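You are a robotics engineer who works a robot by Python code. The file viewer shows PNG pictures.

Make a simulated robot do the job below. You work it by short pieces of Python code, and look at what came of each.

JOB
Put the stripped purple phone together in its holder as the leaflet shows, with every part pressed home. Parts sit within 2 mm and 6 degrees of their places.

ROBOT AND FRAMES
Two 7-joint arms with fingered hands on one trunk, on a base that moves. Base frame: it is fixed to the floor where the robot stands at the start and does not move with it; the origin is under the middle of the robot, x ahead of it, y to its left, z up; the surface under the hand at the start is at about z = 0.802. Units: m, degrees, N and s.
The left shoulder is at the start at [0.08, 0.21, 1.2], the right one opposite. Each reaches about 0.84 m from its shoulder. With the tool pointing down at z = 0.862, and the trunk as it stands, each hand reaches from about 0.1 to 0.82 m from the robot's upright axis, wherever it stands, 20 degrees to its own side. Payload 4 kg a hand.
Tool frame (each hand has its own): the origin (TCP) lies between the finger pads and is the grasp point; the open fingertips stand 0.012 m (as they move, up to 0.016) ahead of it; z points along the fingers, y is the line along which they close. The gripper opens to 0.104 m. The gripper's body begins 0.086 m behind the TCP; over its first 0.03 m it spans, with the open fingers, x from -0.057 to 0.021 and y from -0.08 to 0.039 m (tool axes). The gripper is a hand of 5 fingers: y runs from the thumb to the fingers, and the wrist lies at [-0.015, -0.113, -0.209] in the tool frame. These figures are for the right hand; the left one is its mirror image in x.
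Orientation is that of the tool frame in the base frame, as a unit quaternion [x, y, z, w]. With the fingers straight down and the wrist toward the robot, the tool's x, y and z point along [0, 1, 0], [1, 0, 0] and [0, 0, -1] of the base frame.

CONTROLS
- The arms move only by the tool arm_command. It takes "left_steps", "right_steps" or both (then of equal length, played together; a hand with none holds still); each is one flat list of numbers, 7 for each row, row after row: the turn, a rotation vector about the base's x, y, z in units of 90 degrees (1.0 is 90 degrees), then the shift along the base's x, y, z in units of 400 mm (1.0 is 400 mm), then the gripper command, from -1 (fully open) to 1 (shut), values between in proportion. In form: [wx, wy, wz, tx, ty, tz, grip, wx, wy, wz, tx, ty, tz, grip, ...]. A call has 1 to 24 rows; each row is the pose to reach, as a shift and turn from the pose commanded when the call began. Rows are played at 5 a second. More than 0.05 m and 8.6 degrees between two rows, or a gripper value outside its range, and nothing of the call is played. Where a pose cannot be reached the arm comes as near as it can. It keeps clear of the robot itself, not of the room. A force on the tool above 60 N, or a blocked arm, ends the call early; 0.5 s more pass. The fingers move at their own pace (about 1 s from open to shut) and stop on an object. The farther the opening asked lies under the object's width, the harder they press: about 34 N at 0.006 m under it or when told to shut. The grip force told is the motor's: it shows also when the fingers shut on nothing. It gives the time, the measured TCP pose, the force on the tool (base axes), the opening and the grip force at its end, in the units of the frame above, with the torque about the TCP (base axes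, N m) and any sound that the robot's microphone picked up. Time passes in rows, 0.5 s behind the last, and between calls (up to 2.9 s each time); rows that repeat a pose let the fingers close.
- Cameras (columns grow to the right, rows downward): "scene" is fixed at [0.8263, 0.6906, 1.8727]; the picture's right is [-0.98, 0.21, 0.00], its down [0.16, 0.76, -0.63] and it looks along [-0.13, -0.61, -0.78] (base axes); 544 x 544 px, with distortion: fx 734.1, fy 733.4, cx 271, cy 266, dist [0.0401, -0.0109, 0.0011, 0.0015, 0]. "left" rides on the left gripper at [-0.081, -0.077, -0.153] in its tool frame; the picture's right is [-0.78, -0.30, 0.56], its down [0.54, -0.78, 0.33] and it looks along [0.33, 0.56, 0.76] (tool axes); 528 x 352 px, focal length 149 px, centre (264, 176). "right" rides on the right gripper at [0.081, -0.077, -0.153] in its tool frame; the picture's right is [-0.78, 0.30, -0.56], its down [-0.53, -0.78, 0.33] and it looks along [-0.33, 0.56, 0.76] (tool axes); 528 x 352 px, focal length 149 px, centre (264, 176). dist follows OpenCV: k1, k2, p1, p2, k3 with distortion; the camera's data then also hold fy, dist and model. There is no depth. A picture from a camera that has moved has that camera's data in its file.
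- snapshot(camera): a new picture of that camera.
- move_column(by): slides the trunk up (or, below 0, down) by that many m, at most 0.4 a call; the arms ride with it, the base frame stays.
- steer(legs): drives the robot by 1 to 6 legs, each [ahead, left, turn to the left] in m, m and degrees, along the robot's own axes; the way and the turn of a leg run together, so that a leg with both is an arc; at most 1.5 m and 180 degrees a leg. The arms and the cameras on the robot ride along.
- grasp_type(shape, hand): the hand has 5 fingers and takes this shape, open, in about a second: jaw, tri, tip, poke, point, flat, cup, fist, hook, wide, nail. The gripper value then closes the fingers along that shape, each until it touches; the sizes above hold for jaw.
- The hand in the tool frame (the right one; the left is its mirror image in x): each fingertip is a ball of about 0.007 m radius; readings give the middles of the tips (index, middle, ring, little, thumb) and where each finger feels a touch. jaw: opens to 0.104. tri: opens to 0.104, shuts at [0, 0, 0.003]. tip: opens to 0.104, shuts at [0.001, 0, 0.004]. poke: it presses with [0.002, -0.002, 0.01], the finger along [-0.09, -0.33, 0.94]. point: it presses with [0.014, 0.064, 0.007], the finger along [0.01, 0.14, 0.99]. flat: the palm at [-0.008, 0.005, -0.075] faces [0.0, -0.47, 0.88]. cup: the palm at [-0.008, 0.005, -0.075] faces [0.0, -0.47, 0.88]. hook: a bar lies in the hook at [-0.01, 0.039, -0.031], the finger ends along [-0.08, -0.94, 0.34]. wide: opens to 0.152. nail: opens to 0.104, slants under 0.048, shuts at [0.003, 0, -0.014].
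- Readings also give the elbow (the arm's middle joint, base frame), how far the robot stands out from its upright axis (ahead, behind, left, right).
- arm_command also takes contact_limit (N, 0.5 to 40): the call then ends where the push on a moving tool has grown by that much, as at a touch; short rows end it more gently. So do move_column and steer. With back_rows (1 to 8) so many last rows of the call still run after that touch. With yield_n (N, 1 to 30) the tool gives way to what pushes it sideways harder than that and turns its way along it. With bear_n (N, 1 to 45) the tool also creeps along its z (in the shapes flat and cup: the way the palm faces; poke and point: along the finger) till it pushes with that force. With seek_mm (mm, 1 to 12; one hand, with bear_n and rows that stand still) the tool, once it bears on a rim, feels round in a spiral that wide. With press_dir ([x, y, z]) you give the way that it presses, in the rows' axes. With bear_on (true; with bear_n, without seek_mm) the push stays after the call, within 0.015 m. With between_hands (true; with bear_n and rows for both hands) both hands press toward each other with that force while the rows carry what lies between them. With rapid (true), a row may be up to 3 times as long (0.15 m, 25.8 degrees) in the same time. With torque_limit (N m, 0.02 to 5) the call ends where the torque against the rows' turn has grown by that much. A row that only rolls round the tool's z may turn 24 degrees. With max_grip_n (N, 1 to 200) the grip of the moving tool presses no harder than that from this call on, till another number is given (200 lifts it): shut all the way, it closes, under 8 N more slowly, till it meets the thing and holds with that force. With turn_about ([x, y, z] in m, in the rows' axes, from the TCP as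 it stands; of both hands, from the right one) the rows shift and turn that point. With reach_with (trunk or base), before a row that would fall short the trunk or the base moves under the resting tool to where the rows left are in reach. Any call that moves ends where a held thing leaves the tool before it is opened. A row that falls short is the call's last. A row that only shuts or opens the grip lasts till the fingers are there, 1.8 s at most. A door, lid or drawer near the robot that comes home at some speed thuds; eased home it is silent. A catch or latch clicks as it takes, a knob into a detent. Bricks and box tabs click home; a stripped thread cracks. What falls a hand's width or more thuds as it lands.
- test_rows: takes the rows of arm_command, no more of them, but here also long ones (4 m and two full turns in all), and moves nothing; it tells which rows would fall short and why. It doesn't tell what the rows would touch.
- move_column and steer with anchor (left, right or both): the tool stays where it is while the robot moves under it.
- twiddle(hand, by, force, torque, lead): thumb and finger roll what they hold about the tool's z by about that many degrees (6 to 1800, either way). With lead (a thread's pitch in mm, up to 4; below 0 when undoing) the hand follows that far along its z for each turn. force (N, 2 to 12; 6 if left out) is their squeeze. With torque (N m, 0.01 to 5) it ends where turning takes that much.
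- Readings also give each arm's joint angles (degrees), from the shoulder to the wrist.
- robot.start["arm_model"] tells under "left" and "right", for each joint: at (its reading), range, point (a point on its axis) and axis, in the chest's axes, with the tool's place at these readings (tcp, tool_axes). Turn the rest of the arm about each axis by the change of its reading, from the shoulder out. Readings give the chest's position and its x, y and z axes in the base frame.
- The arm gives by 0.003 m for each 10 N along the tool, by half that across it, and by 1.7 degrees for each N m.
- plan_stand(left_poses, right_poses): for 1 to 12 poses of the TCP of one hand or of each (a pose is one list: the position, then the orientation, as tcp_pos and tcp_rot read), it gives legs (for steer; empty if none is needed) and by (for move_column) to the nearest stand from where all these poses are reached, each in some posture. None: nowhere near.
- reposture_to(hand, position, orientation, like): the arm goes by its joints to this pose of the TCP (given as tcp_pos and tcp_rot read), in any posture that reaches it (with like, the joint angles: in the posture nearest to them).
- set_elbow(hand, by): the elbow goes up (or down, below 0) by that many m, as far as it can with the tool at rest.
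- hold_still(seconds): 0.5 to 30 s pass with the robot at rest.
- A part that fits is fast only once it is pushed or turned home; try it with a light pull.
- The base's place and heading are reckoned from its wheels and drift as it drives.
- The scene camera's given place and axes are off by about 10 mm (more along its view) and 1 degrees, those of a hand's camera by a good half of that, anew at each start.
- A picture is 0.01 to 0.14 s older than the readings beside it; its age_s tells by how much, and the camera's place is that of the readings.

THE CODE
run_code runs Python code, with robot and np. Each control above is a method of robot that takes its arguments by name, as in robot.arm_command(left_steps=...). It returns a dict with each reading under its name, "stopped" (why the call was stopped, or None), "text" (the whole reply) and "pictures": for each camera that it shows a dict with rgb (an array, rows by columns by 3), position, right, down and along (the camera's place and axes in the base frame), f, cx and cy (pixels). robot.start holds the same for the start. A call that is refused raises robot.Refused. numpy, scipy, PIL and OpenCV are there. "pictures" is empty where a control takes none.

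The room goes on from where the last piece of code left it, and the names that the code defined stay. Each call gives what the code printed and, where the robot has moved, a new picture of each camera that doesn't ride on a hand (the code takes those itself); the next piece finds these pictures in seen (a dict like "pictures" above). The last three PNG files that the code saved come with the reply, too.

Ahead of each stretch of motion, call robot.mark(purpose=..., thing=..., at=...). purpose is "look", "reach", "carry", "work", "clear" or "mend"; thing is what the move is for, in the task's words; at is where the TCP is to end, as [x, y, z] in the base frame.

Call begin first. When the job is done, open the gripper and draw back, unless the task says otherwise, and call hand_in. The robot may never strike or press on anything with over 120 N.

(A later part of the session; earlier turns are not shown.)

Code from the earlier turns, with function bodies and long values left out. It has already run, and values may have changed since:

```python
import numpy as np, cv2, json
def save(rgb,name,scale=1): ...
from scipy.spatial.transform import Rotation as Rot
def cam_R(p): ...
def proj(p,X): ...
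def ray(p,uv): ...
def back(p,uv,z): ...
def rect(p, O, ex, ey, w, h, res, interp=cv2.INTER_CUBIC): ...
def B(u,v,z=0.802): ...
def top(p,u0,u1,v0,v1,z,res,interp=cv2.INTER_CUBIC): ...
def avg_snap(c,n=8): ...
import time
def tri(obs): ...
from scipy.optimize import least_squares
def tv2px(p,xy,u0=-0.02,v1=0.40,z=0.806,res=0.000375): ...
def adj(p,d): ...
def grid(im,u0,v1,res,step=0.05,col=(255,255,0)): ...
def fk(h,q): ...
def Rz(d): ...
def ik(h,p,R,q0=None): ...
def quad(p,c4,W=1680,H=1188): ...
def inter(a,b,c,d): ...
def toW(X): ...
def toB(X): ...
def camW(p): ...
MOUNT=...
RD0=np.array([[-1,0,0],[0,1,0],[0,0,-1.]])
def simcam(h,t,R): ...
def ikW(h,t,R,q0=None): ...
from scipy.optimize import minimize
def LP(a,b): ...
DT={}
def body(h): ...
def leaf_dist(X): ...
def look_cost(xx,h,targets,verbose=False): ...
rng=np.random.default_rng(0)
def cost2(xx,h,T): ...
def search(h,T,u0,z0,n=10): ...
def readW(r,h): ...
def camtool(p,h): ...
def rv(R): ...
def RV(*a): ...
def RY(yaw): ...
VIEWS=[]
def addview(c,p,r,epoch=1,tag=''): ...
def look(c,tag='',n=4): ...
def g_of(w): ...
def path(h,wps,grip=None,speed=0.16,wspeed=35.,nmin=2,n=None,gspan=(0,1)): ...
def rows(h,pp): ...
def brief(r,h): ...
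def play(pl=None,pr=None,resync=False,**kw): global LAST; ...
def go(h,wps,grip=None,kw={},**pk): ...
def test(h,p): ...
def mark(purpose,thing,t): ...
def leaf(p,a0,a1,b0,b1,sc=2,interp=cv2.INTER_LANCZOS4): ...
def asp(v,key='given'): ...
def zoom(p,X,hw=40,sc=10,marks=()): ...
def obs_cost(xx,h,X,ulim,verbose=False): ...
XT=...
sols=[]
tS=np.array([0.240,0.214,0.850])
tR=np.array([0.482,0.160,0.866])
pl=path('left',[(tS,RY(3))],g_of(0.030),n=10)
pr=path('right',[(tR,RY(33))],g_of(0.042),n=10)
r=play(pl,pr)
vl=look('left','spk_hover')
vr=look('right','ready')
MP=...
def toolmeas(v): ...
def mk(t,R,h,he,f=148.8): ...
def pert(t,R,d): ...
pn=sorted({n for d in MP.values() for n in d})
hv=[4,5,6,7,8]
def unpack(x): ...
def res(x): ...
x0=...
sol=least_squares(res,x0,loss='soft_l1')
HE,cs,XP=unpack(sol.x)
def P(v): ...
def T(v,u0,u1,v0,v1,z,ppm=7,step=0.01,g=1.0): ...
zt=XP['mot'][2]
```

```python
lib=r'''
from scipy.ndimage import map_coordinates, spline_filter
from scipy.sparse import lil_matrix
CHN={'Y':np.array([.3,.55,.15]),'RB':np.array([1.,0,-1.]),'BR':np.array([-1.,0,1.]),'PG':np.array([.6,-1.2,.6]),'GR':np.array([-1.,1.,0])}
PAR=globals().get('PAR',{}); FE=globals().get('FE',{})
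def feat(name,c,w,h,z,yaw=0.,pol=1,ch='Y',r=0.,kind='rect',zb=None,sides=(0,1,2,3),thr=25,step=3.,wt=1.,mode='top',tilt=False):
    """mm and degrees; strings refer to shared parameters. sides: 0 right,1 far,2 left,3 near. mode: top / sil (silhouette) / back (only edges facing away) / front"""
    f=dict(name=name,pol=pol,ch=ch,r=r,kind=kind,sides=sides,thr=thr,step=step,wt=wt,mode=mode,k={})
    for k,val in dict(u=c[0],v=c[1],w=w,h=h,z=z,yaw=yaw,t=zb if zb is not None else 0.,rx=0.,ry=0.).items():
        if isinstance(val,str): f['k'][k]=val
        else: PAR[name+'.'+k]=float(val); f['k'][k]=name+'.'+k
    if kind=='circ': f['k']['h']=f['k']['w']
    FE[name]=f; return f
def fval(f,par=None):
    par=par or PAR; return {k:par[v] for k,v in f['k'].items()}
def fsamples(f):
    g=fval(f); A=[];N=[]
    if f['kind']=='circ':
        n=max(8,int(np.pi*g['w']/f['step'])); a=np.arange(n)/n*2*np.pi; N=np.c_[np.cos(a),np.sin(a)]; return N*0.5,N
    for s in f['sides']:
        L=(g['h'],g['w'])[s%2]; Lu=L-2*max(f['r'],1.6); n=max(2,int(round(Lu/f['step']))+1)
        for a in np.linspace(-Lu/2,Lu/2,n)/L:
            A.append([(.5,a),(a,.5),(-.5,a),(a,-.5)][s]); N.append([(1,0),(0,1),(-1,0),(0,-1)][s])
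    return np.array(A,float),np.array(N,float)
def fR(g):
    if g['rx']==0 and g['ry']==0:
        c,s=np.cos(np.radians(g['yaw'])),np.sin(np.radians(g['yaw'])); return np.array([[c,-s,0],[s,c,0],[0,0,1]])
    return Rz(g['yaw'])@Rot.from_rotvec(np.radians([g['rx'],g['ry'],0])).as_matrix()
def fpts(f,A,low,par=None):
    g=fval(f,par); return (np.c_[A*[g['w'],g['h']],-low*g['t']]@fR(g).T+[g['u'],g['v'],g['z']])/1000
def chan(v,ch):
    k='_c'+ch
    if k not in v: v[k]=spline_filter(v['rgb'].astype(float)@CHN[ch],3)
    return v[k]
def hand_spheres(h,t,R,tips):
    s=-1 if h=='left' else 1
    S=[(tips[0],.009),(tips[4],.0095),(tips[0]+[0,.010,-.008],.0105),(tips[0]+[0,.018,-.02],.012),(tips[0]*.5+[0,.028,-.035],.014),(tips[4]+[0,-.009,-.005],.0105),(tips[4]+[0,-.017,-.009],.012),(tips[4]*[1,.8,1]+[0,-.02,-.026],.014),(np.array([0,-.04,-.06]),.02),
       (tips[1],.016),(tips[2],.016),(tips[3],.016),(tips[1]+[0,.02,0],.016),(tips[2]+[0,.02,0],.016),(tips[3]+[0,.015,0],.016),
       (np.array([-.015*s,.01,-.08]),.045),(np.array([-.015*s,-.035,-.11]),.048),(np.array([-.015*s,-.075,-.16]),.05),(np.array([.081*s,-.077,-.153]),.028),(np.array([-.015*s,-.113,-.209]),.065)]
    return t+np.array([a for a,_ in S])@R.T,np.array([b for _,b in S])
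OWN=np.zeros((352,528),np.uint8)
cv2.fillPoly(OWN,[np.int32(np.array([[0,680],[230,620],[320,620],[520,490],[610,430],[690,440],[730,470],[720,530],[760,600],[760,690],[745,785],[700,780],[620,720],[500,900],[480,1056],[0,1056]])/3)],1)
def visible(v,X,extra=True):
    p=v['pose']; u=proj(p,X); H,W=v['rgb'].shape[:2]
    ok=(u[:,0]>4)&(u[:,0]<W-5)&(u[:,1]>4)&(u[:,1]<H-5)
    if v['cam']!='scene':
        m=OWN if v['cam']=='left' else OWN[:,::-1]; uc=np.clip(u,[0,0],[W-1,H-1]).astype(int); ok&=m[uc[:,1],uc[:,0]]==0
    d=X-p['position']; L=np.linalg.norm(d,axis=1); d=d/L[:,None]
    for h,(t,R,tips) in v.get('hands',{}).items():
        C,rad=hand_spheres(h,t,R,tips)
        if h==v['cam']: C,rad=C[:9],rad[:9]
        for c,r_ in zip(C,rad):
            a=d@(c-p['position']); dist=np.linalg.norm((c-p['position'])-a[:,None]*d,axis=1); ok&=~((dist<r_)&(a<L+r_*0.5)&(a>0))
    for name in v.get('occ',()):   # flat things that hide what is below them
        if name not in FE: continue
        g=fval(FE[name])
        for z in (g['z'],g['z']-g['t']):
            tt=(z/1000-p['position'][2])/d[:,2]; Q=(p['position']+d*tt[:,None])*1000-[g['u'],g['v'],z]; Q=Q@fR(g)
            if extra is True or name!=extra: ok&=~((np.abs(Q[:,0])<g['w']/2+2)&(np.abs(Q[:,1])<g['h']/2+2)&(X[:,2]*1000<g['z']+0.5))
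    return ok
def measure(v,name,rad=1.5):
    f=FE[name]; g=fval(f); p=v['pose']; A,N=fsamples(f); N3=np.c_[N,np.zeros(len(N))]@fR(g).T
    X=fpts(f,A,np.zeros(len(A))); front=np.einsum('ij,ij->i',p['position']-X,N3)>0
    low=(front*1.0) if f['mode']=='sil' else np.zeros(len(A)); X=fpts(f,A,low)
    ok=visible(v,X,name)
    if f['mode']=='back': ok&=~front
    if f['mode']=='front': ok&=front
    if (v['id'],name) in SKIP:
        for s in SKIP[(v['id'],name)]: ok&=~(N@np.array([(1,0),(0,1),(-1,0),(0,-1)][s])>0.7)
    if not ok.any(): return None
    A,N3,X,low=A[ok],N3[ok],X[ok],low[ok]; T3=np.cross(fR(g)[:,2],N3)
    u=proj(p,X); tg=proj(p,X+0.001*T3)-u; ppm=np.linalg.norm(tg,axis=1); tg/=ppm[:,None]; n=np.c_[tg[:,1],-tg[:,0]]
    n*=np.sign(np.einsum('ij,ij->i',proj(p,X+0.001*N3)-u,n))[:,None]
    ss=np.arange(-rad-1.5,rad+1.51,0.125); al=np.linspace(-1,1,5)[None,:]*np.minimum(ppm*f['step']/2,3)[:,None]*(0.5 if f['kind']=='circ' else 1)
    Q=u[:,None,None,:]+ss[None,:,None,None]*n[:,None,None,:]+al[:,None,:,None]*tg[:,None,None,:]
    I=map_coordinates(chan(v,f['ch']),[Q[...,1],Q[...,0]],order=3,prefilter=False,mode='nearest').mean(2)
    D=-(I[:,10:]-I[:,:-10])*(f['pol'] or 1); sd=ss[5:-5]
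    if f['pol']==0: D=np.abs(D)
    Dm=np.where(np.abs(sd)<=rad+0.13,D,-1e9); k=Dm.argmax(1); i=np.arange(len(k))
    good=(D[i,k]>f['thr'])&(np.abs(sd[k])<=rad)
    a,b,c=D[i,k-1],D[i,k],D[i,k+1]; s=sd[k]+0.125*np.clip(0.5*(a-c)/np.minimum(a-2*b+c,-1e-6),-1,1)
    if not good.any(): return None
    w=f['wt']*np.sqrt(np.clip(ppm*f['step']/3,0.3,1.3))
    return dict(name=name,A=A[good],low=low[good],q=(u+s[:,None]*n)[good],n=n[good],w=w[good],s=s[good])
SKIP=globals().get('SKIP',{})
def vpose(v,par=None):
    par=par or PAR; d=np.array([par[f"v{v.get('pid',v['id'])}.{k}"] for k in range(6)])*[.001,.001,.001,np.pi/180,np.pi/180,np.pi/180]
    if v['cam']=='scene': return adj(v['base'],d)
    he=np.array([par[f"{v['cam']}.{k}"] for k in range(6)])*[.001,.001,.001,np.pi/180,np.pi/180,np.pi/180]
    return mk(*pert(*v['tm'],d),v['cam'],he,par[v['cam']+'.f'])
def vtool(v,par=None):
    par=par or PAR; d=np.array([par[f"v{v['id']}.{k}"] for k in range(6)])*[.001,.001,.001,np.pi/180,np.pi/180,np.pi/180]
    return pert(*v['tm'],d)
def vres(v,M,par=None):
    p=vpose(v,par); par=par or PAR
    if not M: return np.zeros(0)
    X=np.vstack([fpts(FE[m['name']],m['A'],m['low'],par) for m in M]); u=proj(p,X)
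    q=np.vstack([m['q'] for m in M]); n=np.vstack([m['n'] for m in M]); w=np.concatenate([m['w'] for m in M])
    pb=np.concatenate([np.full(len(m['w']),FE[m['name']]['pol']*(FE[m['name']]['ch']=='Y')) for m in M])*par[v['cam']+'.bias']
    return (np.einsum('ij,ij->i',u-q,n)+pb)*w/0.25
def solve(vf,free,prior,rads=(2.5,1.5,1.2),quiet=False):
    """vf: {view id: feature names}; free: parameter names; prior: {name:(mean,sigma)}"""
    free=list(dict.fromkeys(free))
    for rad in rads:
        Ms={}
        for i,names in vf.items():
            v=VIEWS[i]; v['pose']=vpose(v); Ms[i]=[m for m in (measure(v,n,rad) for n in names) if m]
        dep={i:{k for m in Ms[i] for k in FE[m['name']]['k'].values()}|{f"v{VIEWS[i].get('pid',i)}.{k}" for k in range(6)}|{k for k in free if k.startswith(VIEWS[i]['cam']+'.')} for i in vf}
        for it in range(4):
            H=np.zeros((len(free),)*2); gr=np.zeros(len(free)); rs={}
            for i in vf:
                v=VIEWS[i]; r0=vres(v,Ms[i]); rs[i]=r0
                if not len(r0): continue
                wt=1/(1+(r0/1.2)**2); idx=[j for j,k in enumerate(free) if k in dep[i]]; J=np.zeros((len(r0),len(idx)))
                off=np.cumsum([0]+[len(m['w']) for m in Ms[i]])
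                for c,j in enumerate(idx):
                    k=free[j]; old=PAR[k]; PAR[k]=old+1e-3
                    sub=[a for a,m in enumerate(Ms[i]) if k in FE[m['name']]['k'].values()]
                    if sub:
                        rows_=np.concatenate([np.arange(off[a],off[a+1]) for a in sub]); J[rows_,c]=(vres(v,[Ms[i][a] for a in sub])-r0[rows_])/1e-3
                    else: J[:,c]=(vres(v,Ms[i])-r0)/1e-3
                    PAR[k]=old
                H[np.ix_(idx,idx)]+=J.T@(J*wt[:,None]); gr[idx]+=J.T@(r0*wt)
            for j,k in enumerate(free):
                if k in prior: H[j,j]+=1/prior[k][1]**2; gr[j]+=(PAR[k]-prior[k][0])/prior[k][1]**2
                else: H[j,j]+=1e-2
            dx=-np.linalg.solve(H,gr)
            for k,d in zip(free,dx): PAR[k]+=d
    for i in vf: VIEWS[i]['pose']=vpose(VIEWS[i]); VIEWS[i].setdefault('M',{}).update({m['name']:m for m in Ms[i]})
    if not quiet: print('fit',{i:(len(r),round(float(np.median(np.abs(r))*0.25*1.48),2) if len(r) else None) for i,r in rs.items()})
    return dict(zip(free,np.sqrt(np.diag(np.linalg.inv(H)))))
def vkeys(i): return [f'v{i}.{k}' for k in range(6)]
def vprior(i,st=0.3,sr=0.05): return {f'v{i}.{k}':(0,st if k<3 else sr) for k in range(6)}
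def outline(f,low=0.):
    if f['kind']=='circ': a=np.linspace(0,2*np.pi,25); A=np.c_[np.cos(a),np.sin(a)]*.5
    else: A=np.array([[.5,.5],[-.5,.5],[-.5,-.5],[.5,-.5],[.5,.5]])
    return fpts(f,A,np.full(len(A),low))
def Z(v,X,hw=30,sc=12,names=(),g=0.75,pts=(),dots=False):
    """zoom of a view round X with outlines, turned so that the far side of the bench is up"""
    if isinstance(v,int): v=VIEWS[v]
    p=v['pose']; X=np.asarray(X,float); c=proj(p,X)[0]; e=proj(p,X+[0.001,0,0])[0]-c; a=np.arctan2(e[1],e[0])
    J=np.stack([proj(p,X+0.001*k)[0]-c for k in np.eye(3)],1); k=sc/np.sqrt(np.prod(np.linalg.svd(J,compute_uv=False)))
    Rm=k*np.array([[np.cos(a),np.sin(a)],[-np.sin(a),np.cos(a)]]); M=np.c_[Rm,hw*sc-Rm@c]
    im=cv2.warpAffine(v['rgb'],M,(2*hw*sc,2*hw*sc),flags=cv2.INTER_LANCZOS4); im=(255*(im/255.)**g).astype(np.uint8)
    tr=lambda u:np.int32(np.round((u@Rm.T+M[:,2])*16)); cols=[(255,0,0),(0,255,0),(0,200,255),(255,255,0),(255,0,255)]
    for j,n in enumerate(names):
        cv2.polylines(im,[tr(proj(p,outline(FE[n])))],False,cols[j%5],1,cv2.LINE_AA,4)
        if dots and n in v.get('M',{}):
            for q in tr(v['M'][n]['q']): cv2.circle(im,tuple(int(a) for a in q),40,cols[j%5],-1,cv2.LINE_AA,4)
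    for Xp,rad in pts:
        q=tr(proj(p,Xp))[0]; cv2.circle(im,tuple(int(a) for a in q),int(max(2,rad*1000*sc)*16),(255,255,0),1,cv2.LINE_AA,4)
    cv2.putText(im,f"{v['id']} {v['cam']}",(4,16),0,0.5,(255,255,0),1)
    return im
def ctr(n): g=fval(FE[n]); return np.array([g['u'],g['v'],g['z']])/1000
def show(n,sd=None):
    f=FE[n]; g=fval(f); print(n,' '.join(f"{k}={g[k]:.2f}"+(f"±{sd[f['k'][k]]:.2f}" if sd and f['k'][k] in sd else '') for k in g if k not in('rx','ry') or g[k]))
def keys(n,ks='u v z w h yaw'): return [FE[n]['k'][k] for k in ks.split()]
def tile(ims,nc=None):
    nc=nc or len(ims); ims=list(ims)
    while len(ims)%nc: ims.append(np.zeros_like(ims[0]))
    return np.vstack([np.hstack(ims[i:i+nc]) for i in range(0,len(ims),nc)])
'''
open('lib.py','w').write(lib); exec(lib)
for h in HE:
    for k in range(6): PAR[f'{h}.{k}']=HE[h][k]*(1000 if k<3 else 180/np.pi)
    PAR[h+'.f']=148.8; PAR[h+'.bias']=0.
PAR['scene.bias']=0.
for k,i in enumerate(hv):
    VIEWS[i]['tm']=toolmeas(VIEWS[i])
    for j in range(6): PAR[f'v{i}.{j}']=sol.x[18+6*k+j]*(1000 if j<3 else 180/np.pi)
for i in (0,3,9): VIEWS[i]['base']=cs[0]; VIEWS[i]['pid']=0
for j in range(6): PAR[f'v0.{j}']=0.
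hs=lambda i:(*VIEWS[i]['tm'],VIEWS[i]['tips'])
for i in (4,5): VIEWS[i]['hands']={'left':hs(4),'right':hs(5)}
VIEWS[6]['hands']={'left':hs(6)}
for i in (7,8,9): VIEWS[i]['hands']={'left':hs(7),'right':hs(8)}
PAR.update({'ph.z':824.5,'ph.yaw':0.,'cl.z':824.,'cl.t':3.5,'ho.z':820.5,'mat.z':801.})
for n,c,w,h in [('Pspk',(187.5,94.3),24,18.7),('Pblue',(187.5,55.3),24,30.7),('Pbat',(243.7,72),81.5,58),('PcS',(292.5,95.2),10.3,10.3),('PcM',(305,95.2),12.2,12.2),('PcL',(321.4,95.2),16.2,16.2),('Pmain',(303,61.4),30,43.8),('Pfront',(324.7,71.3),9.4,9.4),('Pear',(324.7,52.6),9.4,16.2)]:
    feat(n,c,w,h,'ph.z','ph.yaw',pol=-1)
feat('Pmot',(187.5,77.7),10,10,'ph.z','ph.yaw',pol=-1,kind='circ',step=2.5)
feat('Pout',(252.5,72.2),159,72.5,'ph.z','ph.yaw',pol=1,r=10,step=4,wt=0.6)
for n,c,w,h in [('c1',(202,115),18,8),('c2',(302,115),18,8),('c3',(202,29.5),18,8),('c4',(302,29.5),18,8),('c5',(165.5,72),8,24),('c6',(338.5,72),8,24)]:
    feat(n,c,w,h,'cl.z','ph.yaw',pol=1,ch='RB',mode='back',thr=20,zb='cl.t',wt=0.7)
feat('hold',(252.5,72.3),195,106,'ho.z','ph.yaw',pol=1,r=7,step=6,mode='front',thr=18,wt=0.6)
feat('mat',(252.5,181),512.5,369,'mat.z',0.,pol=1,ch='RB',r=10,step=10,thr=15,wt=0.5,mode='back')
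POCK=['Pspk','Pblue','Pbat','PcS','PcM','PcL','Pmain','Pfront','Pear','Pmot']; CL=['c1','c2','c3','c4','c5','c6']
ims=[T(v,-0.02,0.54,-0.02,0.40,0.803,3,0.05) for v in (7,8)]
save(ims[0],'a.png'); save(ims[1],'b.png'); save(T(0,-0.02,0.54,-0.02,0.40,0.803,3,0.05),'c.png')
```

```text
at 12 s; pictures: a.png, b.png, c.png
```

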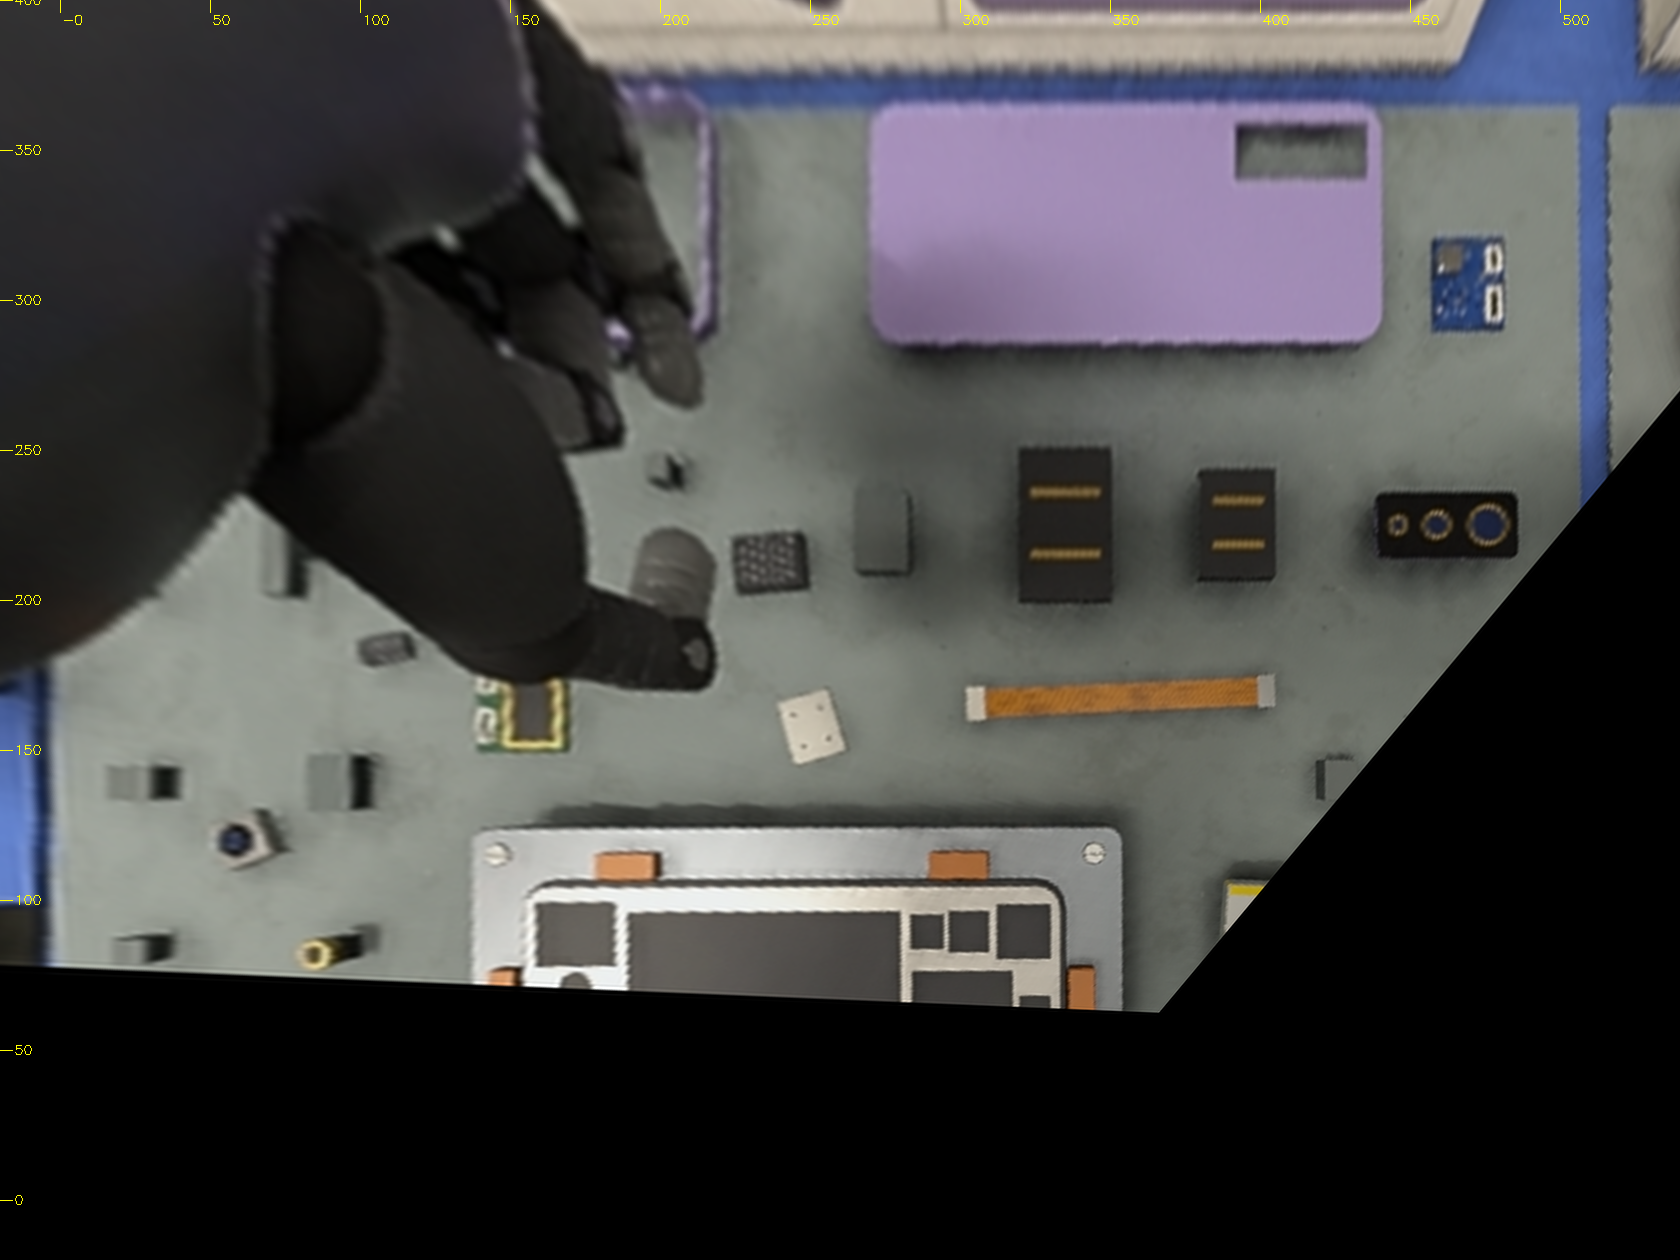

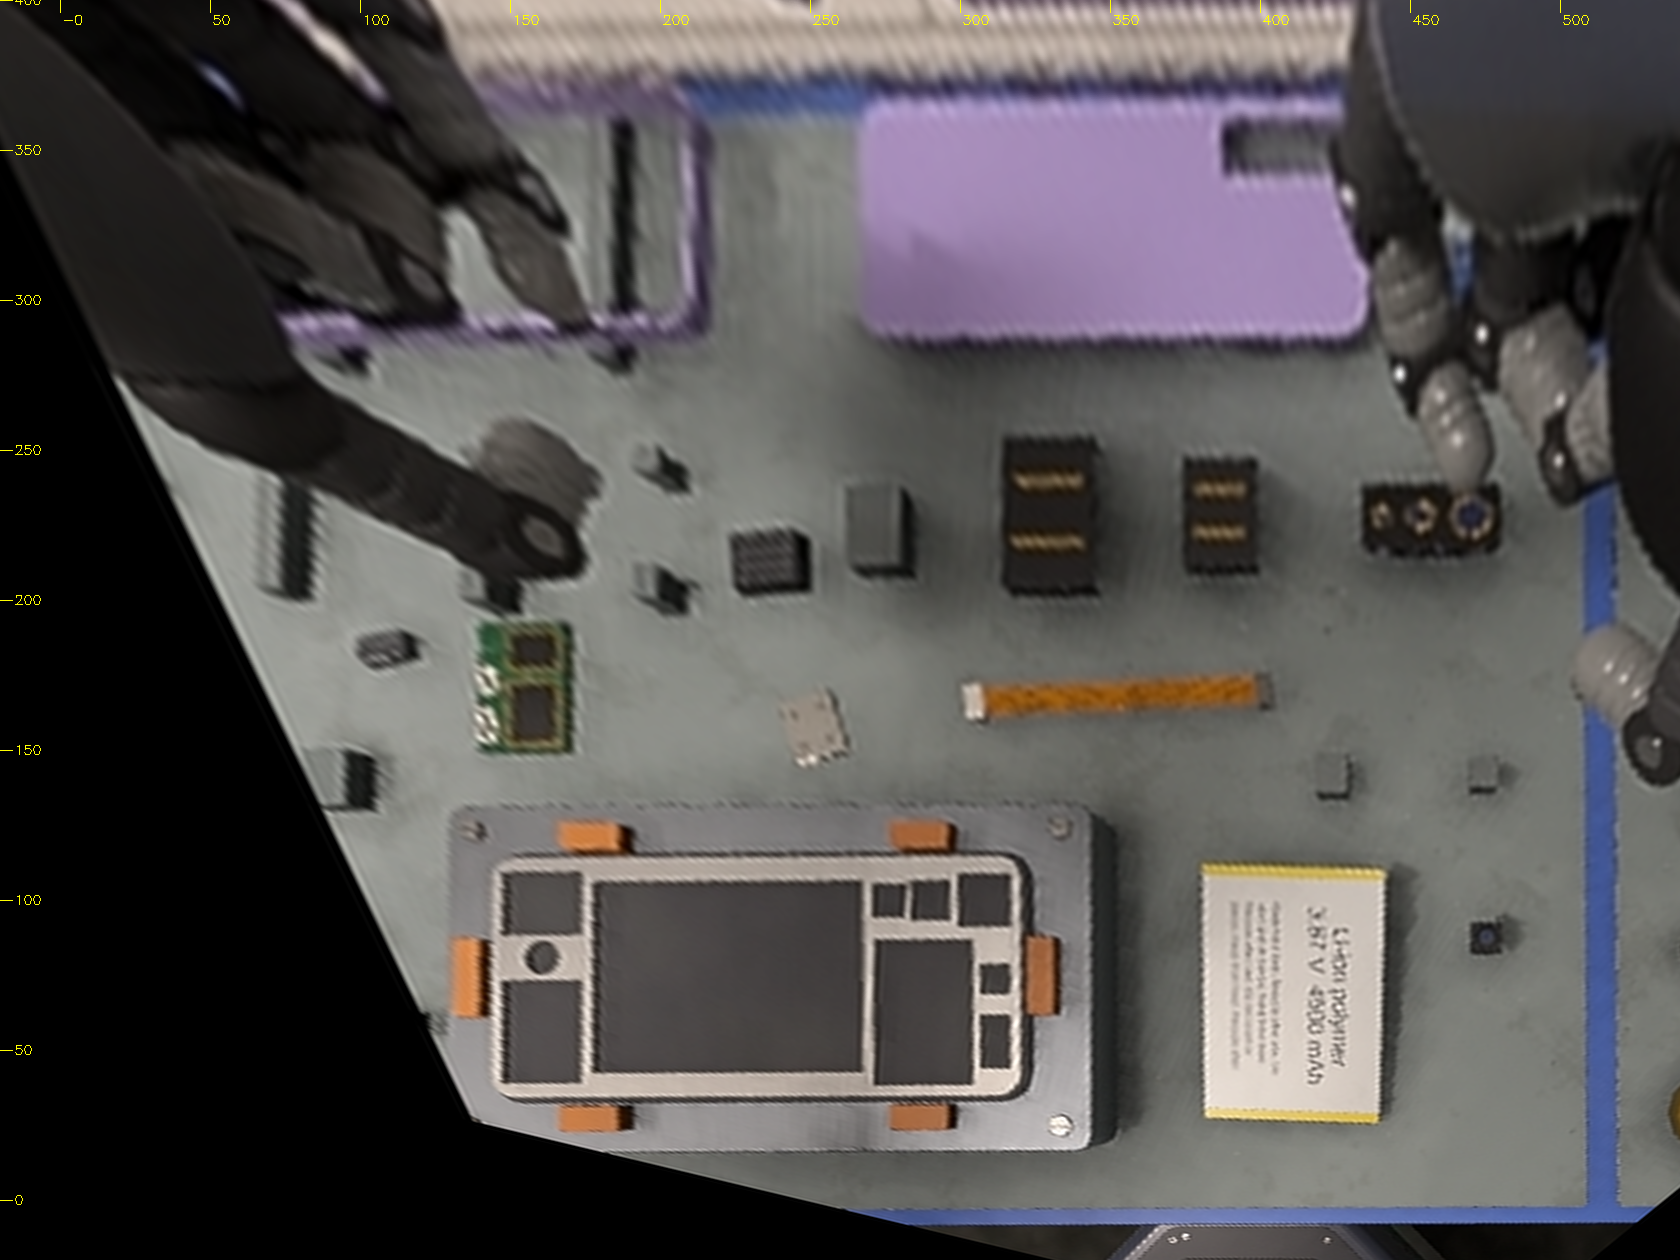

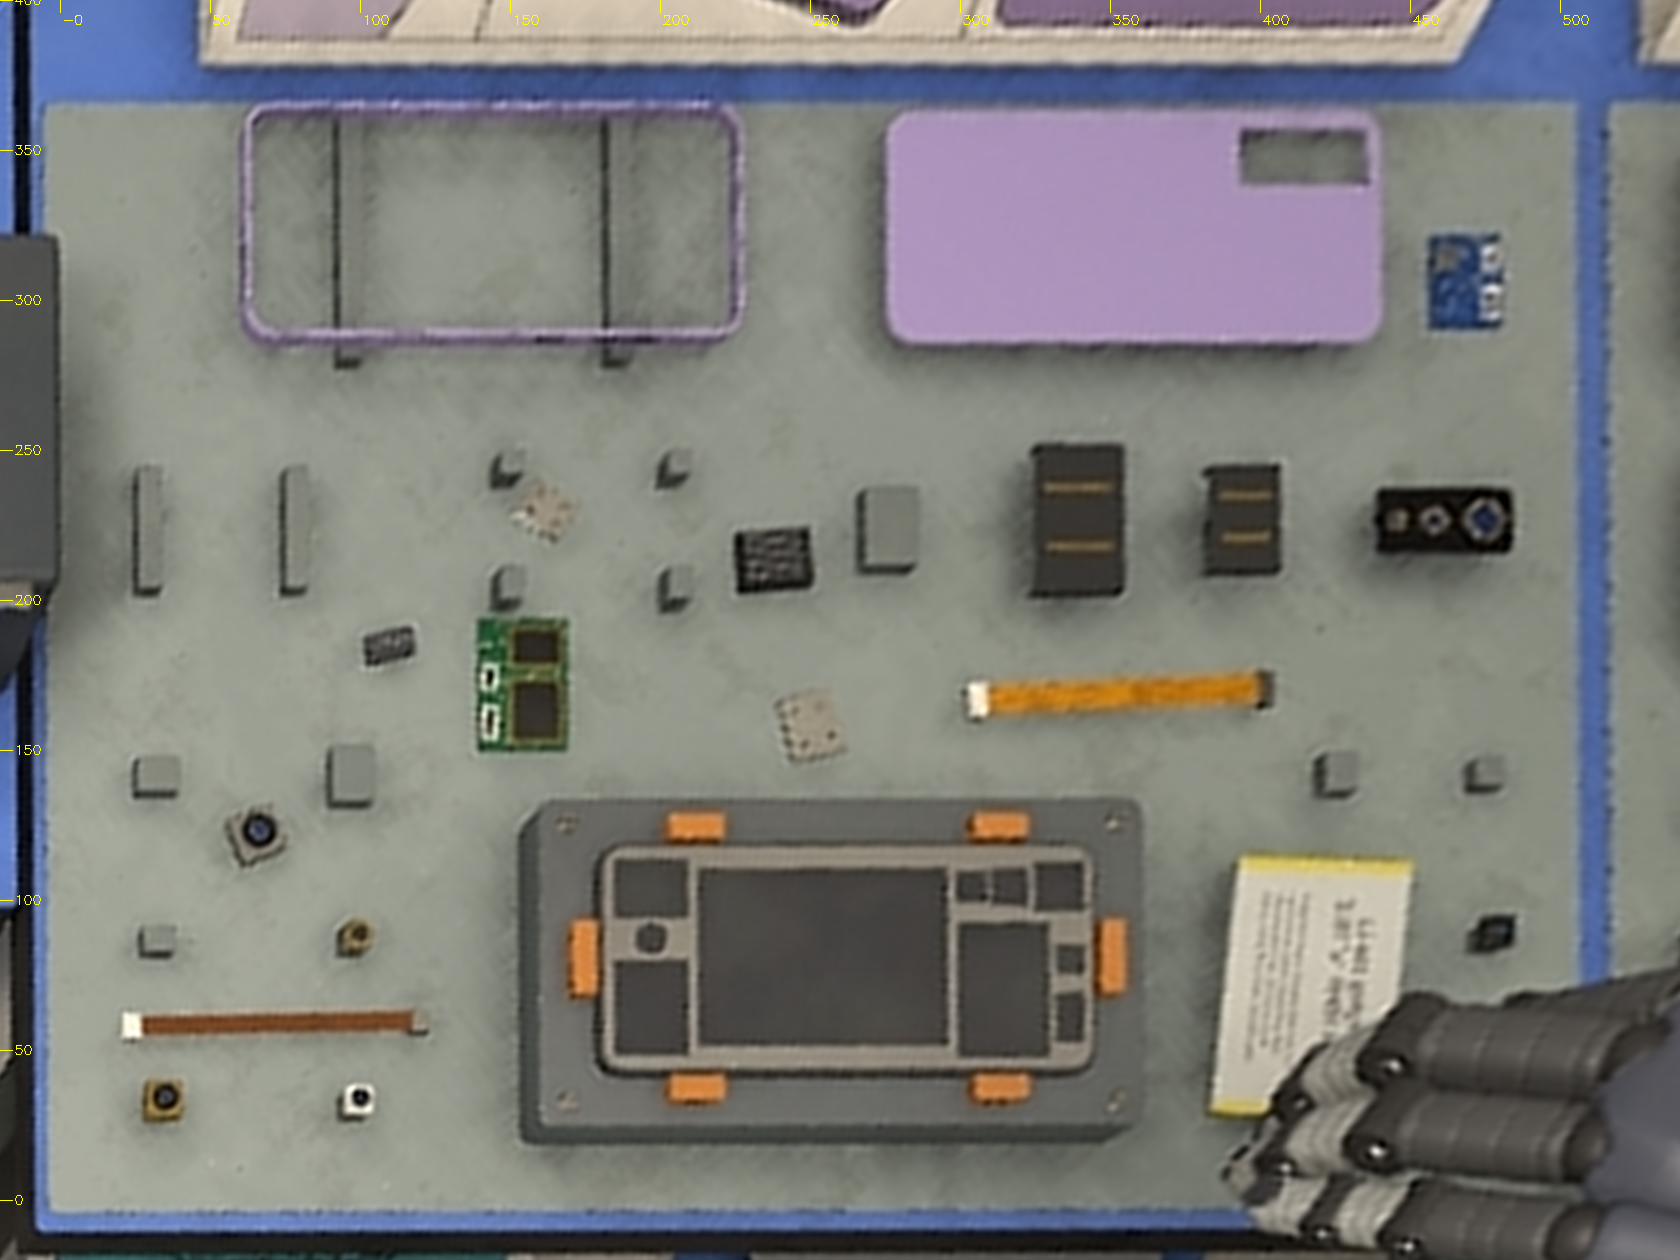

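```python
feat('back',(355.5,319),163,76,810.5,0.,pol=1,ch='PG',r=10,step=6,thr=15,mode='back',wt=0.7)
feat('covA',(334.5,221.5),29.5,48.5,812,0.,pol=-1,mode='back',thr=15,wt=0.7)
feat('covB',(390,221.5),23.5,34.5,812,0.,pol=-1,mode='back',thr=15,wt=0.7)
feat('lens',(457,221.5),45,20.5,811,0.,pol=-1,mode='back',thr=15,r=3,wt=0.7)
feat('oflex',(353.5,167.7),90,9.5,803.5,2.5,pol=1,ch='RB',sides=(1,3),step=5,r=3,wt=0.7)
feat('spk',(236.8,212.2),23.3,18.3,805,3,pol=-1,mode='sil',zb=4,thr=15)
feat('blue',(469,305.5),23.5,30.5,802.3,0,pol=1,ch='BR',thr=15,mode='back')
FE['mat']['mode']='top'
OTH=['back','covA','covB','lens','oflex','spk','blue']
STAT=POCK+['Pout']+CL+['hold','mat']
vf={i:STAT+OTH for i in (0,4,5,7,8)}; vf[6]=['mat']
for i in (0,3,9): VIEWS[i]['hands']=VIEWS[i].get('hands',{})
def bigfit(vf,feats,rads=(2.5,1.5,1.2)):
    free=[f'{h}.{k}' for h in ('left','right') for k in range(6)]+['left.bias','right.bias','scene.bias']; prior={}
    for h in ('left','right'):
        for k in range(6): prior[f'{h}.{k}']=(0,4 if k<3 else 0.6)
    for c in ('left','right','scene'): prior[c+'.bias']=(0,0.1)
    for i in vf:
        if VIEWS[i]['cam']=='scene': free+=vkeys(0)
        else: free+=vkeys(i); prior.update(vprior(i,0.5,0.08))
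    for n in feats:
        ks=keys(n)+(keys(n,'t') if FE[n]['mode']=='sil' else []); free+=ks
        for k in ks: prior[k]=(PAR[k],3.)
    prior['mat.z']=(802,1.)
    return solve(vf,free,prior,rads)
t0=time.time(); sd=bigfit(vf,STAT+OTH); print(time.time()-t0)
for n in STAT+OTH: show(n,sd)
for h in ('left','right'): print(h,[f"{PAR[f'{h}.{k}']:.2f}±{sd[f'{h}.{k}']:.2f}" for k in range(6)],PAR[h+'.bias'])
for i in vf: print(i,[round(PAR[k],2) for k in vkeys(i)])
save(tile([Z(i,ctr('spk'),25,12,['spk'],dots=True) for i in (0,4,5,7,8)],3),'a.png')
save(Z(8,ctr('Pout'),100,8,POCK+CL+['Pout','hold'],dots=True),'b.png')
```

```text
fit {0: (793, 0.05), 4: (732, 0.07), 5: (787, 0.06), 7: (455, 0.08), 8: (671, 0.07), 6: (40, 0.04)}
9.417691707611084
Pspk u=187.62±0.55 v=94.70±0.54 w=24.54±0.14 h=19.54±0.11 z=823.68±0.67 yaw=-0.07±0.13 t=0.00
Pblue u=187.62±0.55 v=55.78±0.55 w=24.60±0.13 h=31.42±0.12 z=823.68±0.67 yaw=-0.07±0.13 t=0.00
Pbat u=243.89±0.53 v=72.16±0.52 w=82.29±0.16 h=58.36±0.11 z=823.68±0.67 yaw=-0.07±0.13 t=0.00
PcS u=292.68±0.54 v=95.01±0.53 w=10.29±0.14 h=10.59±0.11 z=823.68±0.67 yaw=-0.07±0.13 t=0.00
PcM u=305.31±0.54 v=95.01±0.53 w=12.27±0.12 h=12.57±0.09 z=823.68±0.67 yaw=-0.07±0.13 t=0.00
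PcL u=321.68±0.54 v=94.97±0.54 w=16.46±0.10 h=16.58±0.08 z=823.68±0.67 yaw=-0.07±0.13 t=0.00
Pmain u=303.16±0.54 v=61.12±0.53 w=30.39±0.10 h=44.46±0.10 z=823.68±0.67 yaw=-0.07±0.13 t=0.00
Pfront u=325.02±0.54 v=71.07±0.54 w=9.36±0.18 h=9.56±0.14 z=823.68±0.67 yaw=-0.07±0.13 t=0.00
Pear u=325.00±0.55 v=52.13±0.55 w=9.43±0.15 h=16.57±0.16 z=823.68±0.67 yaw=-0.07±0.13 t=0.00
Pmot u=187.62±0.55 v=78.24±0.55 w=10.27±0.15 h=10.27±0.15 z=823.68±0.67 yaw=-0.07±0.13 t=0.00
Pout u=252.47±0.53 v=72.12±0.52 w=159.82±0.28 h=72.35±0.13 z=823.68±0.67 yaw=-0.07±0.13 t=0.00
c1 u=202.66±0.59 v=114.78±0.54 w=17.42±0.49 h=7.98±0.24 z=824.40±0.69 yaw=-0.07±0.13 t=3.50
c2 u=302.26±0.57 v=114.72±0.54 w=17.51±0.41 h=7.91±0.21 z=824.40±0.69 yaw=-0.07±0.13 t=3.50
c3 u=202.59±0.59 v=29.49±0.55 w=17.57±0.45 h=7.86±0.25 z=824.40±0.69 yaw=-0.07±0.13 t=3.50
c4 u=302.21±0.57 v=29.35±0.55 w=17.38±0.39 h=7.77±0.28 z=824.40±0.69 yaw=-0.07±0.13 t=3.50
c5 u=165.79±0.58 v=72.41±0.63 w=7.60±0.42 h=23.43±0.63 z=824.40±0.69 yaw=-0.07±0.13 t=3.50
c6 u=338.89±0.55 v=71.89±0.58 w=7.78±0.22 h=23.72±0.39 z=824.40±0.69 yaw=-0.07±0.13 t=3.50
hold u=252.25±0.54 v=72.18±0.52 w=199.10±0.61 h=106.87±0.27 z=819.85±0.87 yaw=-0.07±0.13 t=0.00
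mat u=252.78±0.59 v=181.89±0.54 w=513.64±0.78 h=370.96±0.57 z=801.11±0.67 yaw=-0.07±0.13 t=0.00
back u=355.30±0.78 v=323.09±1.68 w=164.55±0.79 h=78.04±2.73 z=810.87±0.96 yaw=0.04±0.32 t=0.00
covA u=335.30±0.63 v=221.70±1.44 w=30.13±0.22 h=48.60±2.70 z=813.02±0.75 yaw=0.00±0.32 t=0.00
covB u=390.12±0.66 v=221.54±1.48 w=23.84±0.64 h=34.52±2.70 z=813.25±0.99 yaw=0.03±0.47 t=0.00
lens u=457.92±0.71 v=221.71±1.48 w=45.25±0.54 h=20.61±2.70 z=811.06±0.79 yaw=-0.04±0.37 t=0.00
oflex u=353.52±3.00 v=167.21±0.60 w=90.00±3.00 h=8.90±0.08 z=804.97±0.72 yaw=2.24±0.16 t=0.00
spk u=238.03±0.62 v=212.32±0.56 w=24.36±0.36 h=19.48±0.34 z=805.59±0.75 yaw=4.33±0.56 t=2.57±0.62
blue u=464.90±1.53 v=305.59±1.55 w=21.41±2.71 h=30.59±2.71 z=803.65±0.94 yaw=0.55±0.71 t=0.00
left ['-0.62±0.71', '0.08±0.69', '0.43±0.87', '-0.02±0.08', '0.04±0.07', '0.40±0.14'] 0.1673332865871521
right ['1.22±0.77', '-5.55±0.81', '-5.11±0.87', '-0.24±0.07', '-0.05±0.07', '-0.25±0.14'] 0.08451864410240006
0 [np.float64(-8.17), np.float64(1.84), np.float64(-2.94), np.float64(0.04), np.float64(-0.31), np.float64(-0.33)]
4 [np.float64(0.38), np.float64(0.37), np.float64(0.0), np.float64(0.06), np.float64(-0.01), np.float64(0.01)]
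5 [np.float64(-0.19), np.float64(-0.36), np.float64(-0.14), np.float64(-0.01), np.float64(-0.01), np.float64(0.02)]
7 [np.float64(-0.14), np.float64(-0.26), np.float64(-0.06), np.float64(-0.06), np.float64(-0.01), np.float64(0.0)]
8 [np.float64(-0.01), np.float64(0.32), np.float64(0.22), np.float64(0.01), np.float64(0.02), np.float64(-0.01)]
6 [np.float64(-0.13), np.float64(-0.2), np.float64(0.06), np.float64(-0.01), np.float64(0.02), np.float64(-0.01)]
at 12 s; pictures: a.png, b.png
```

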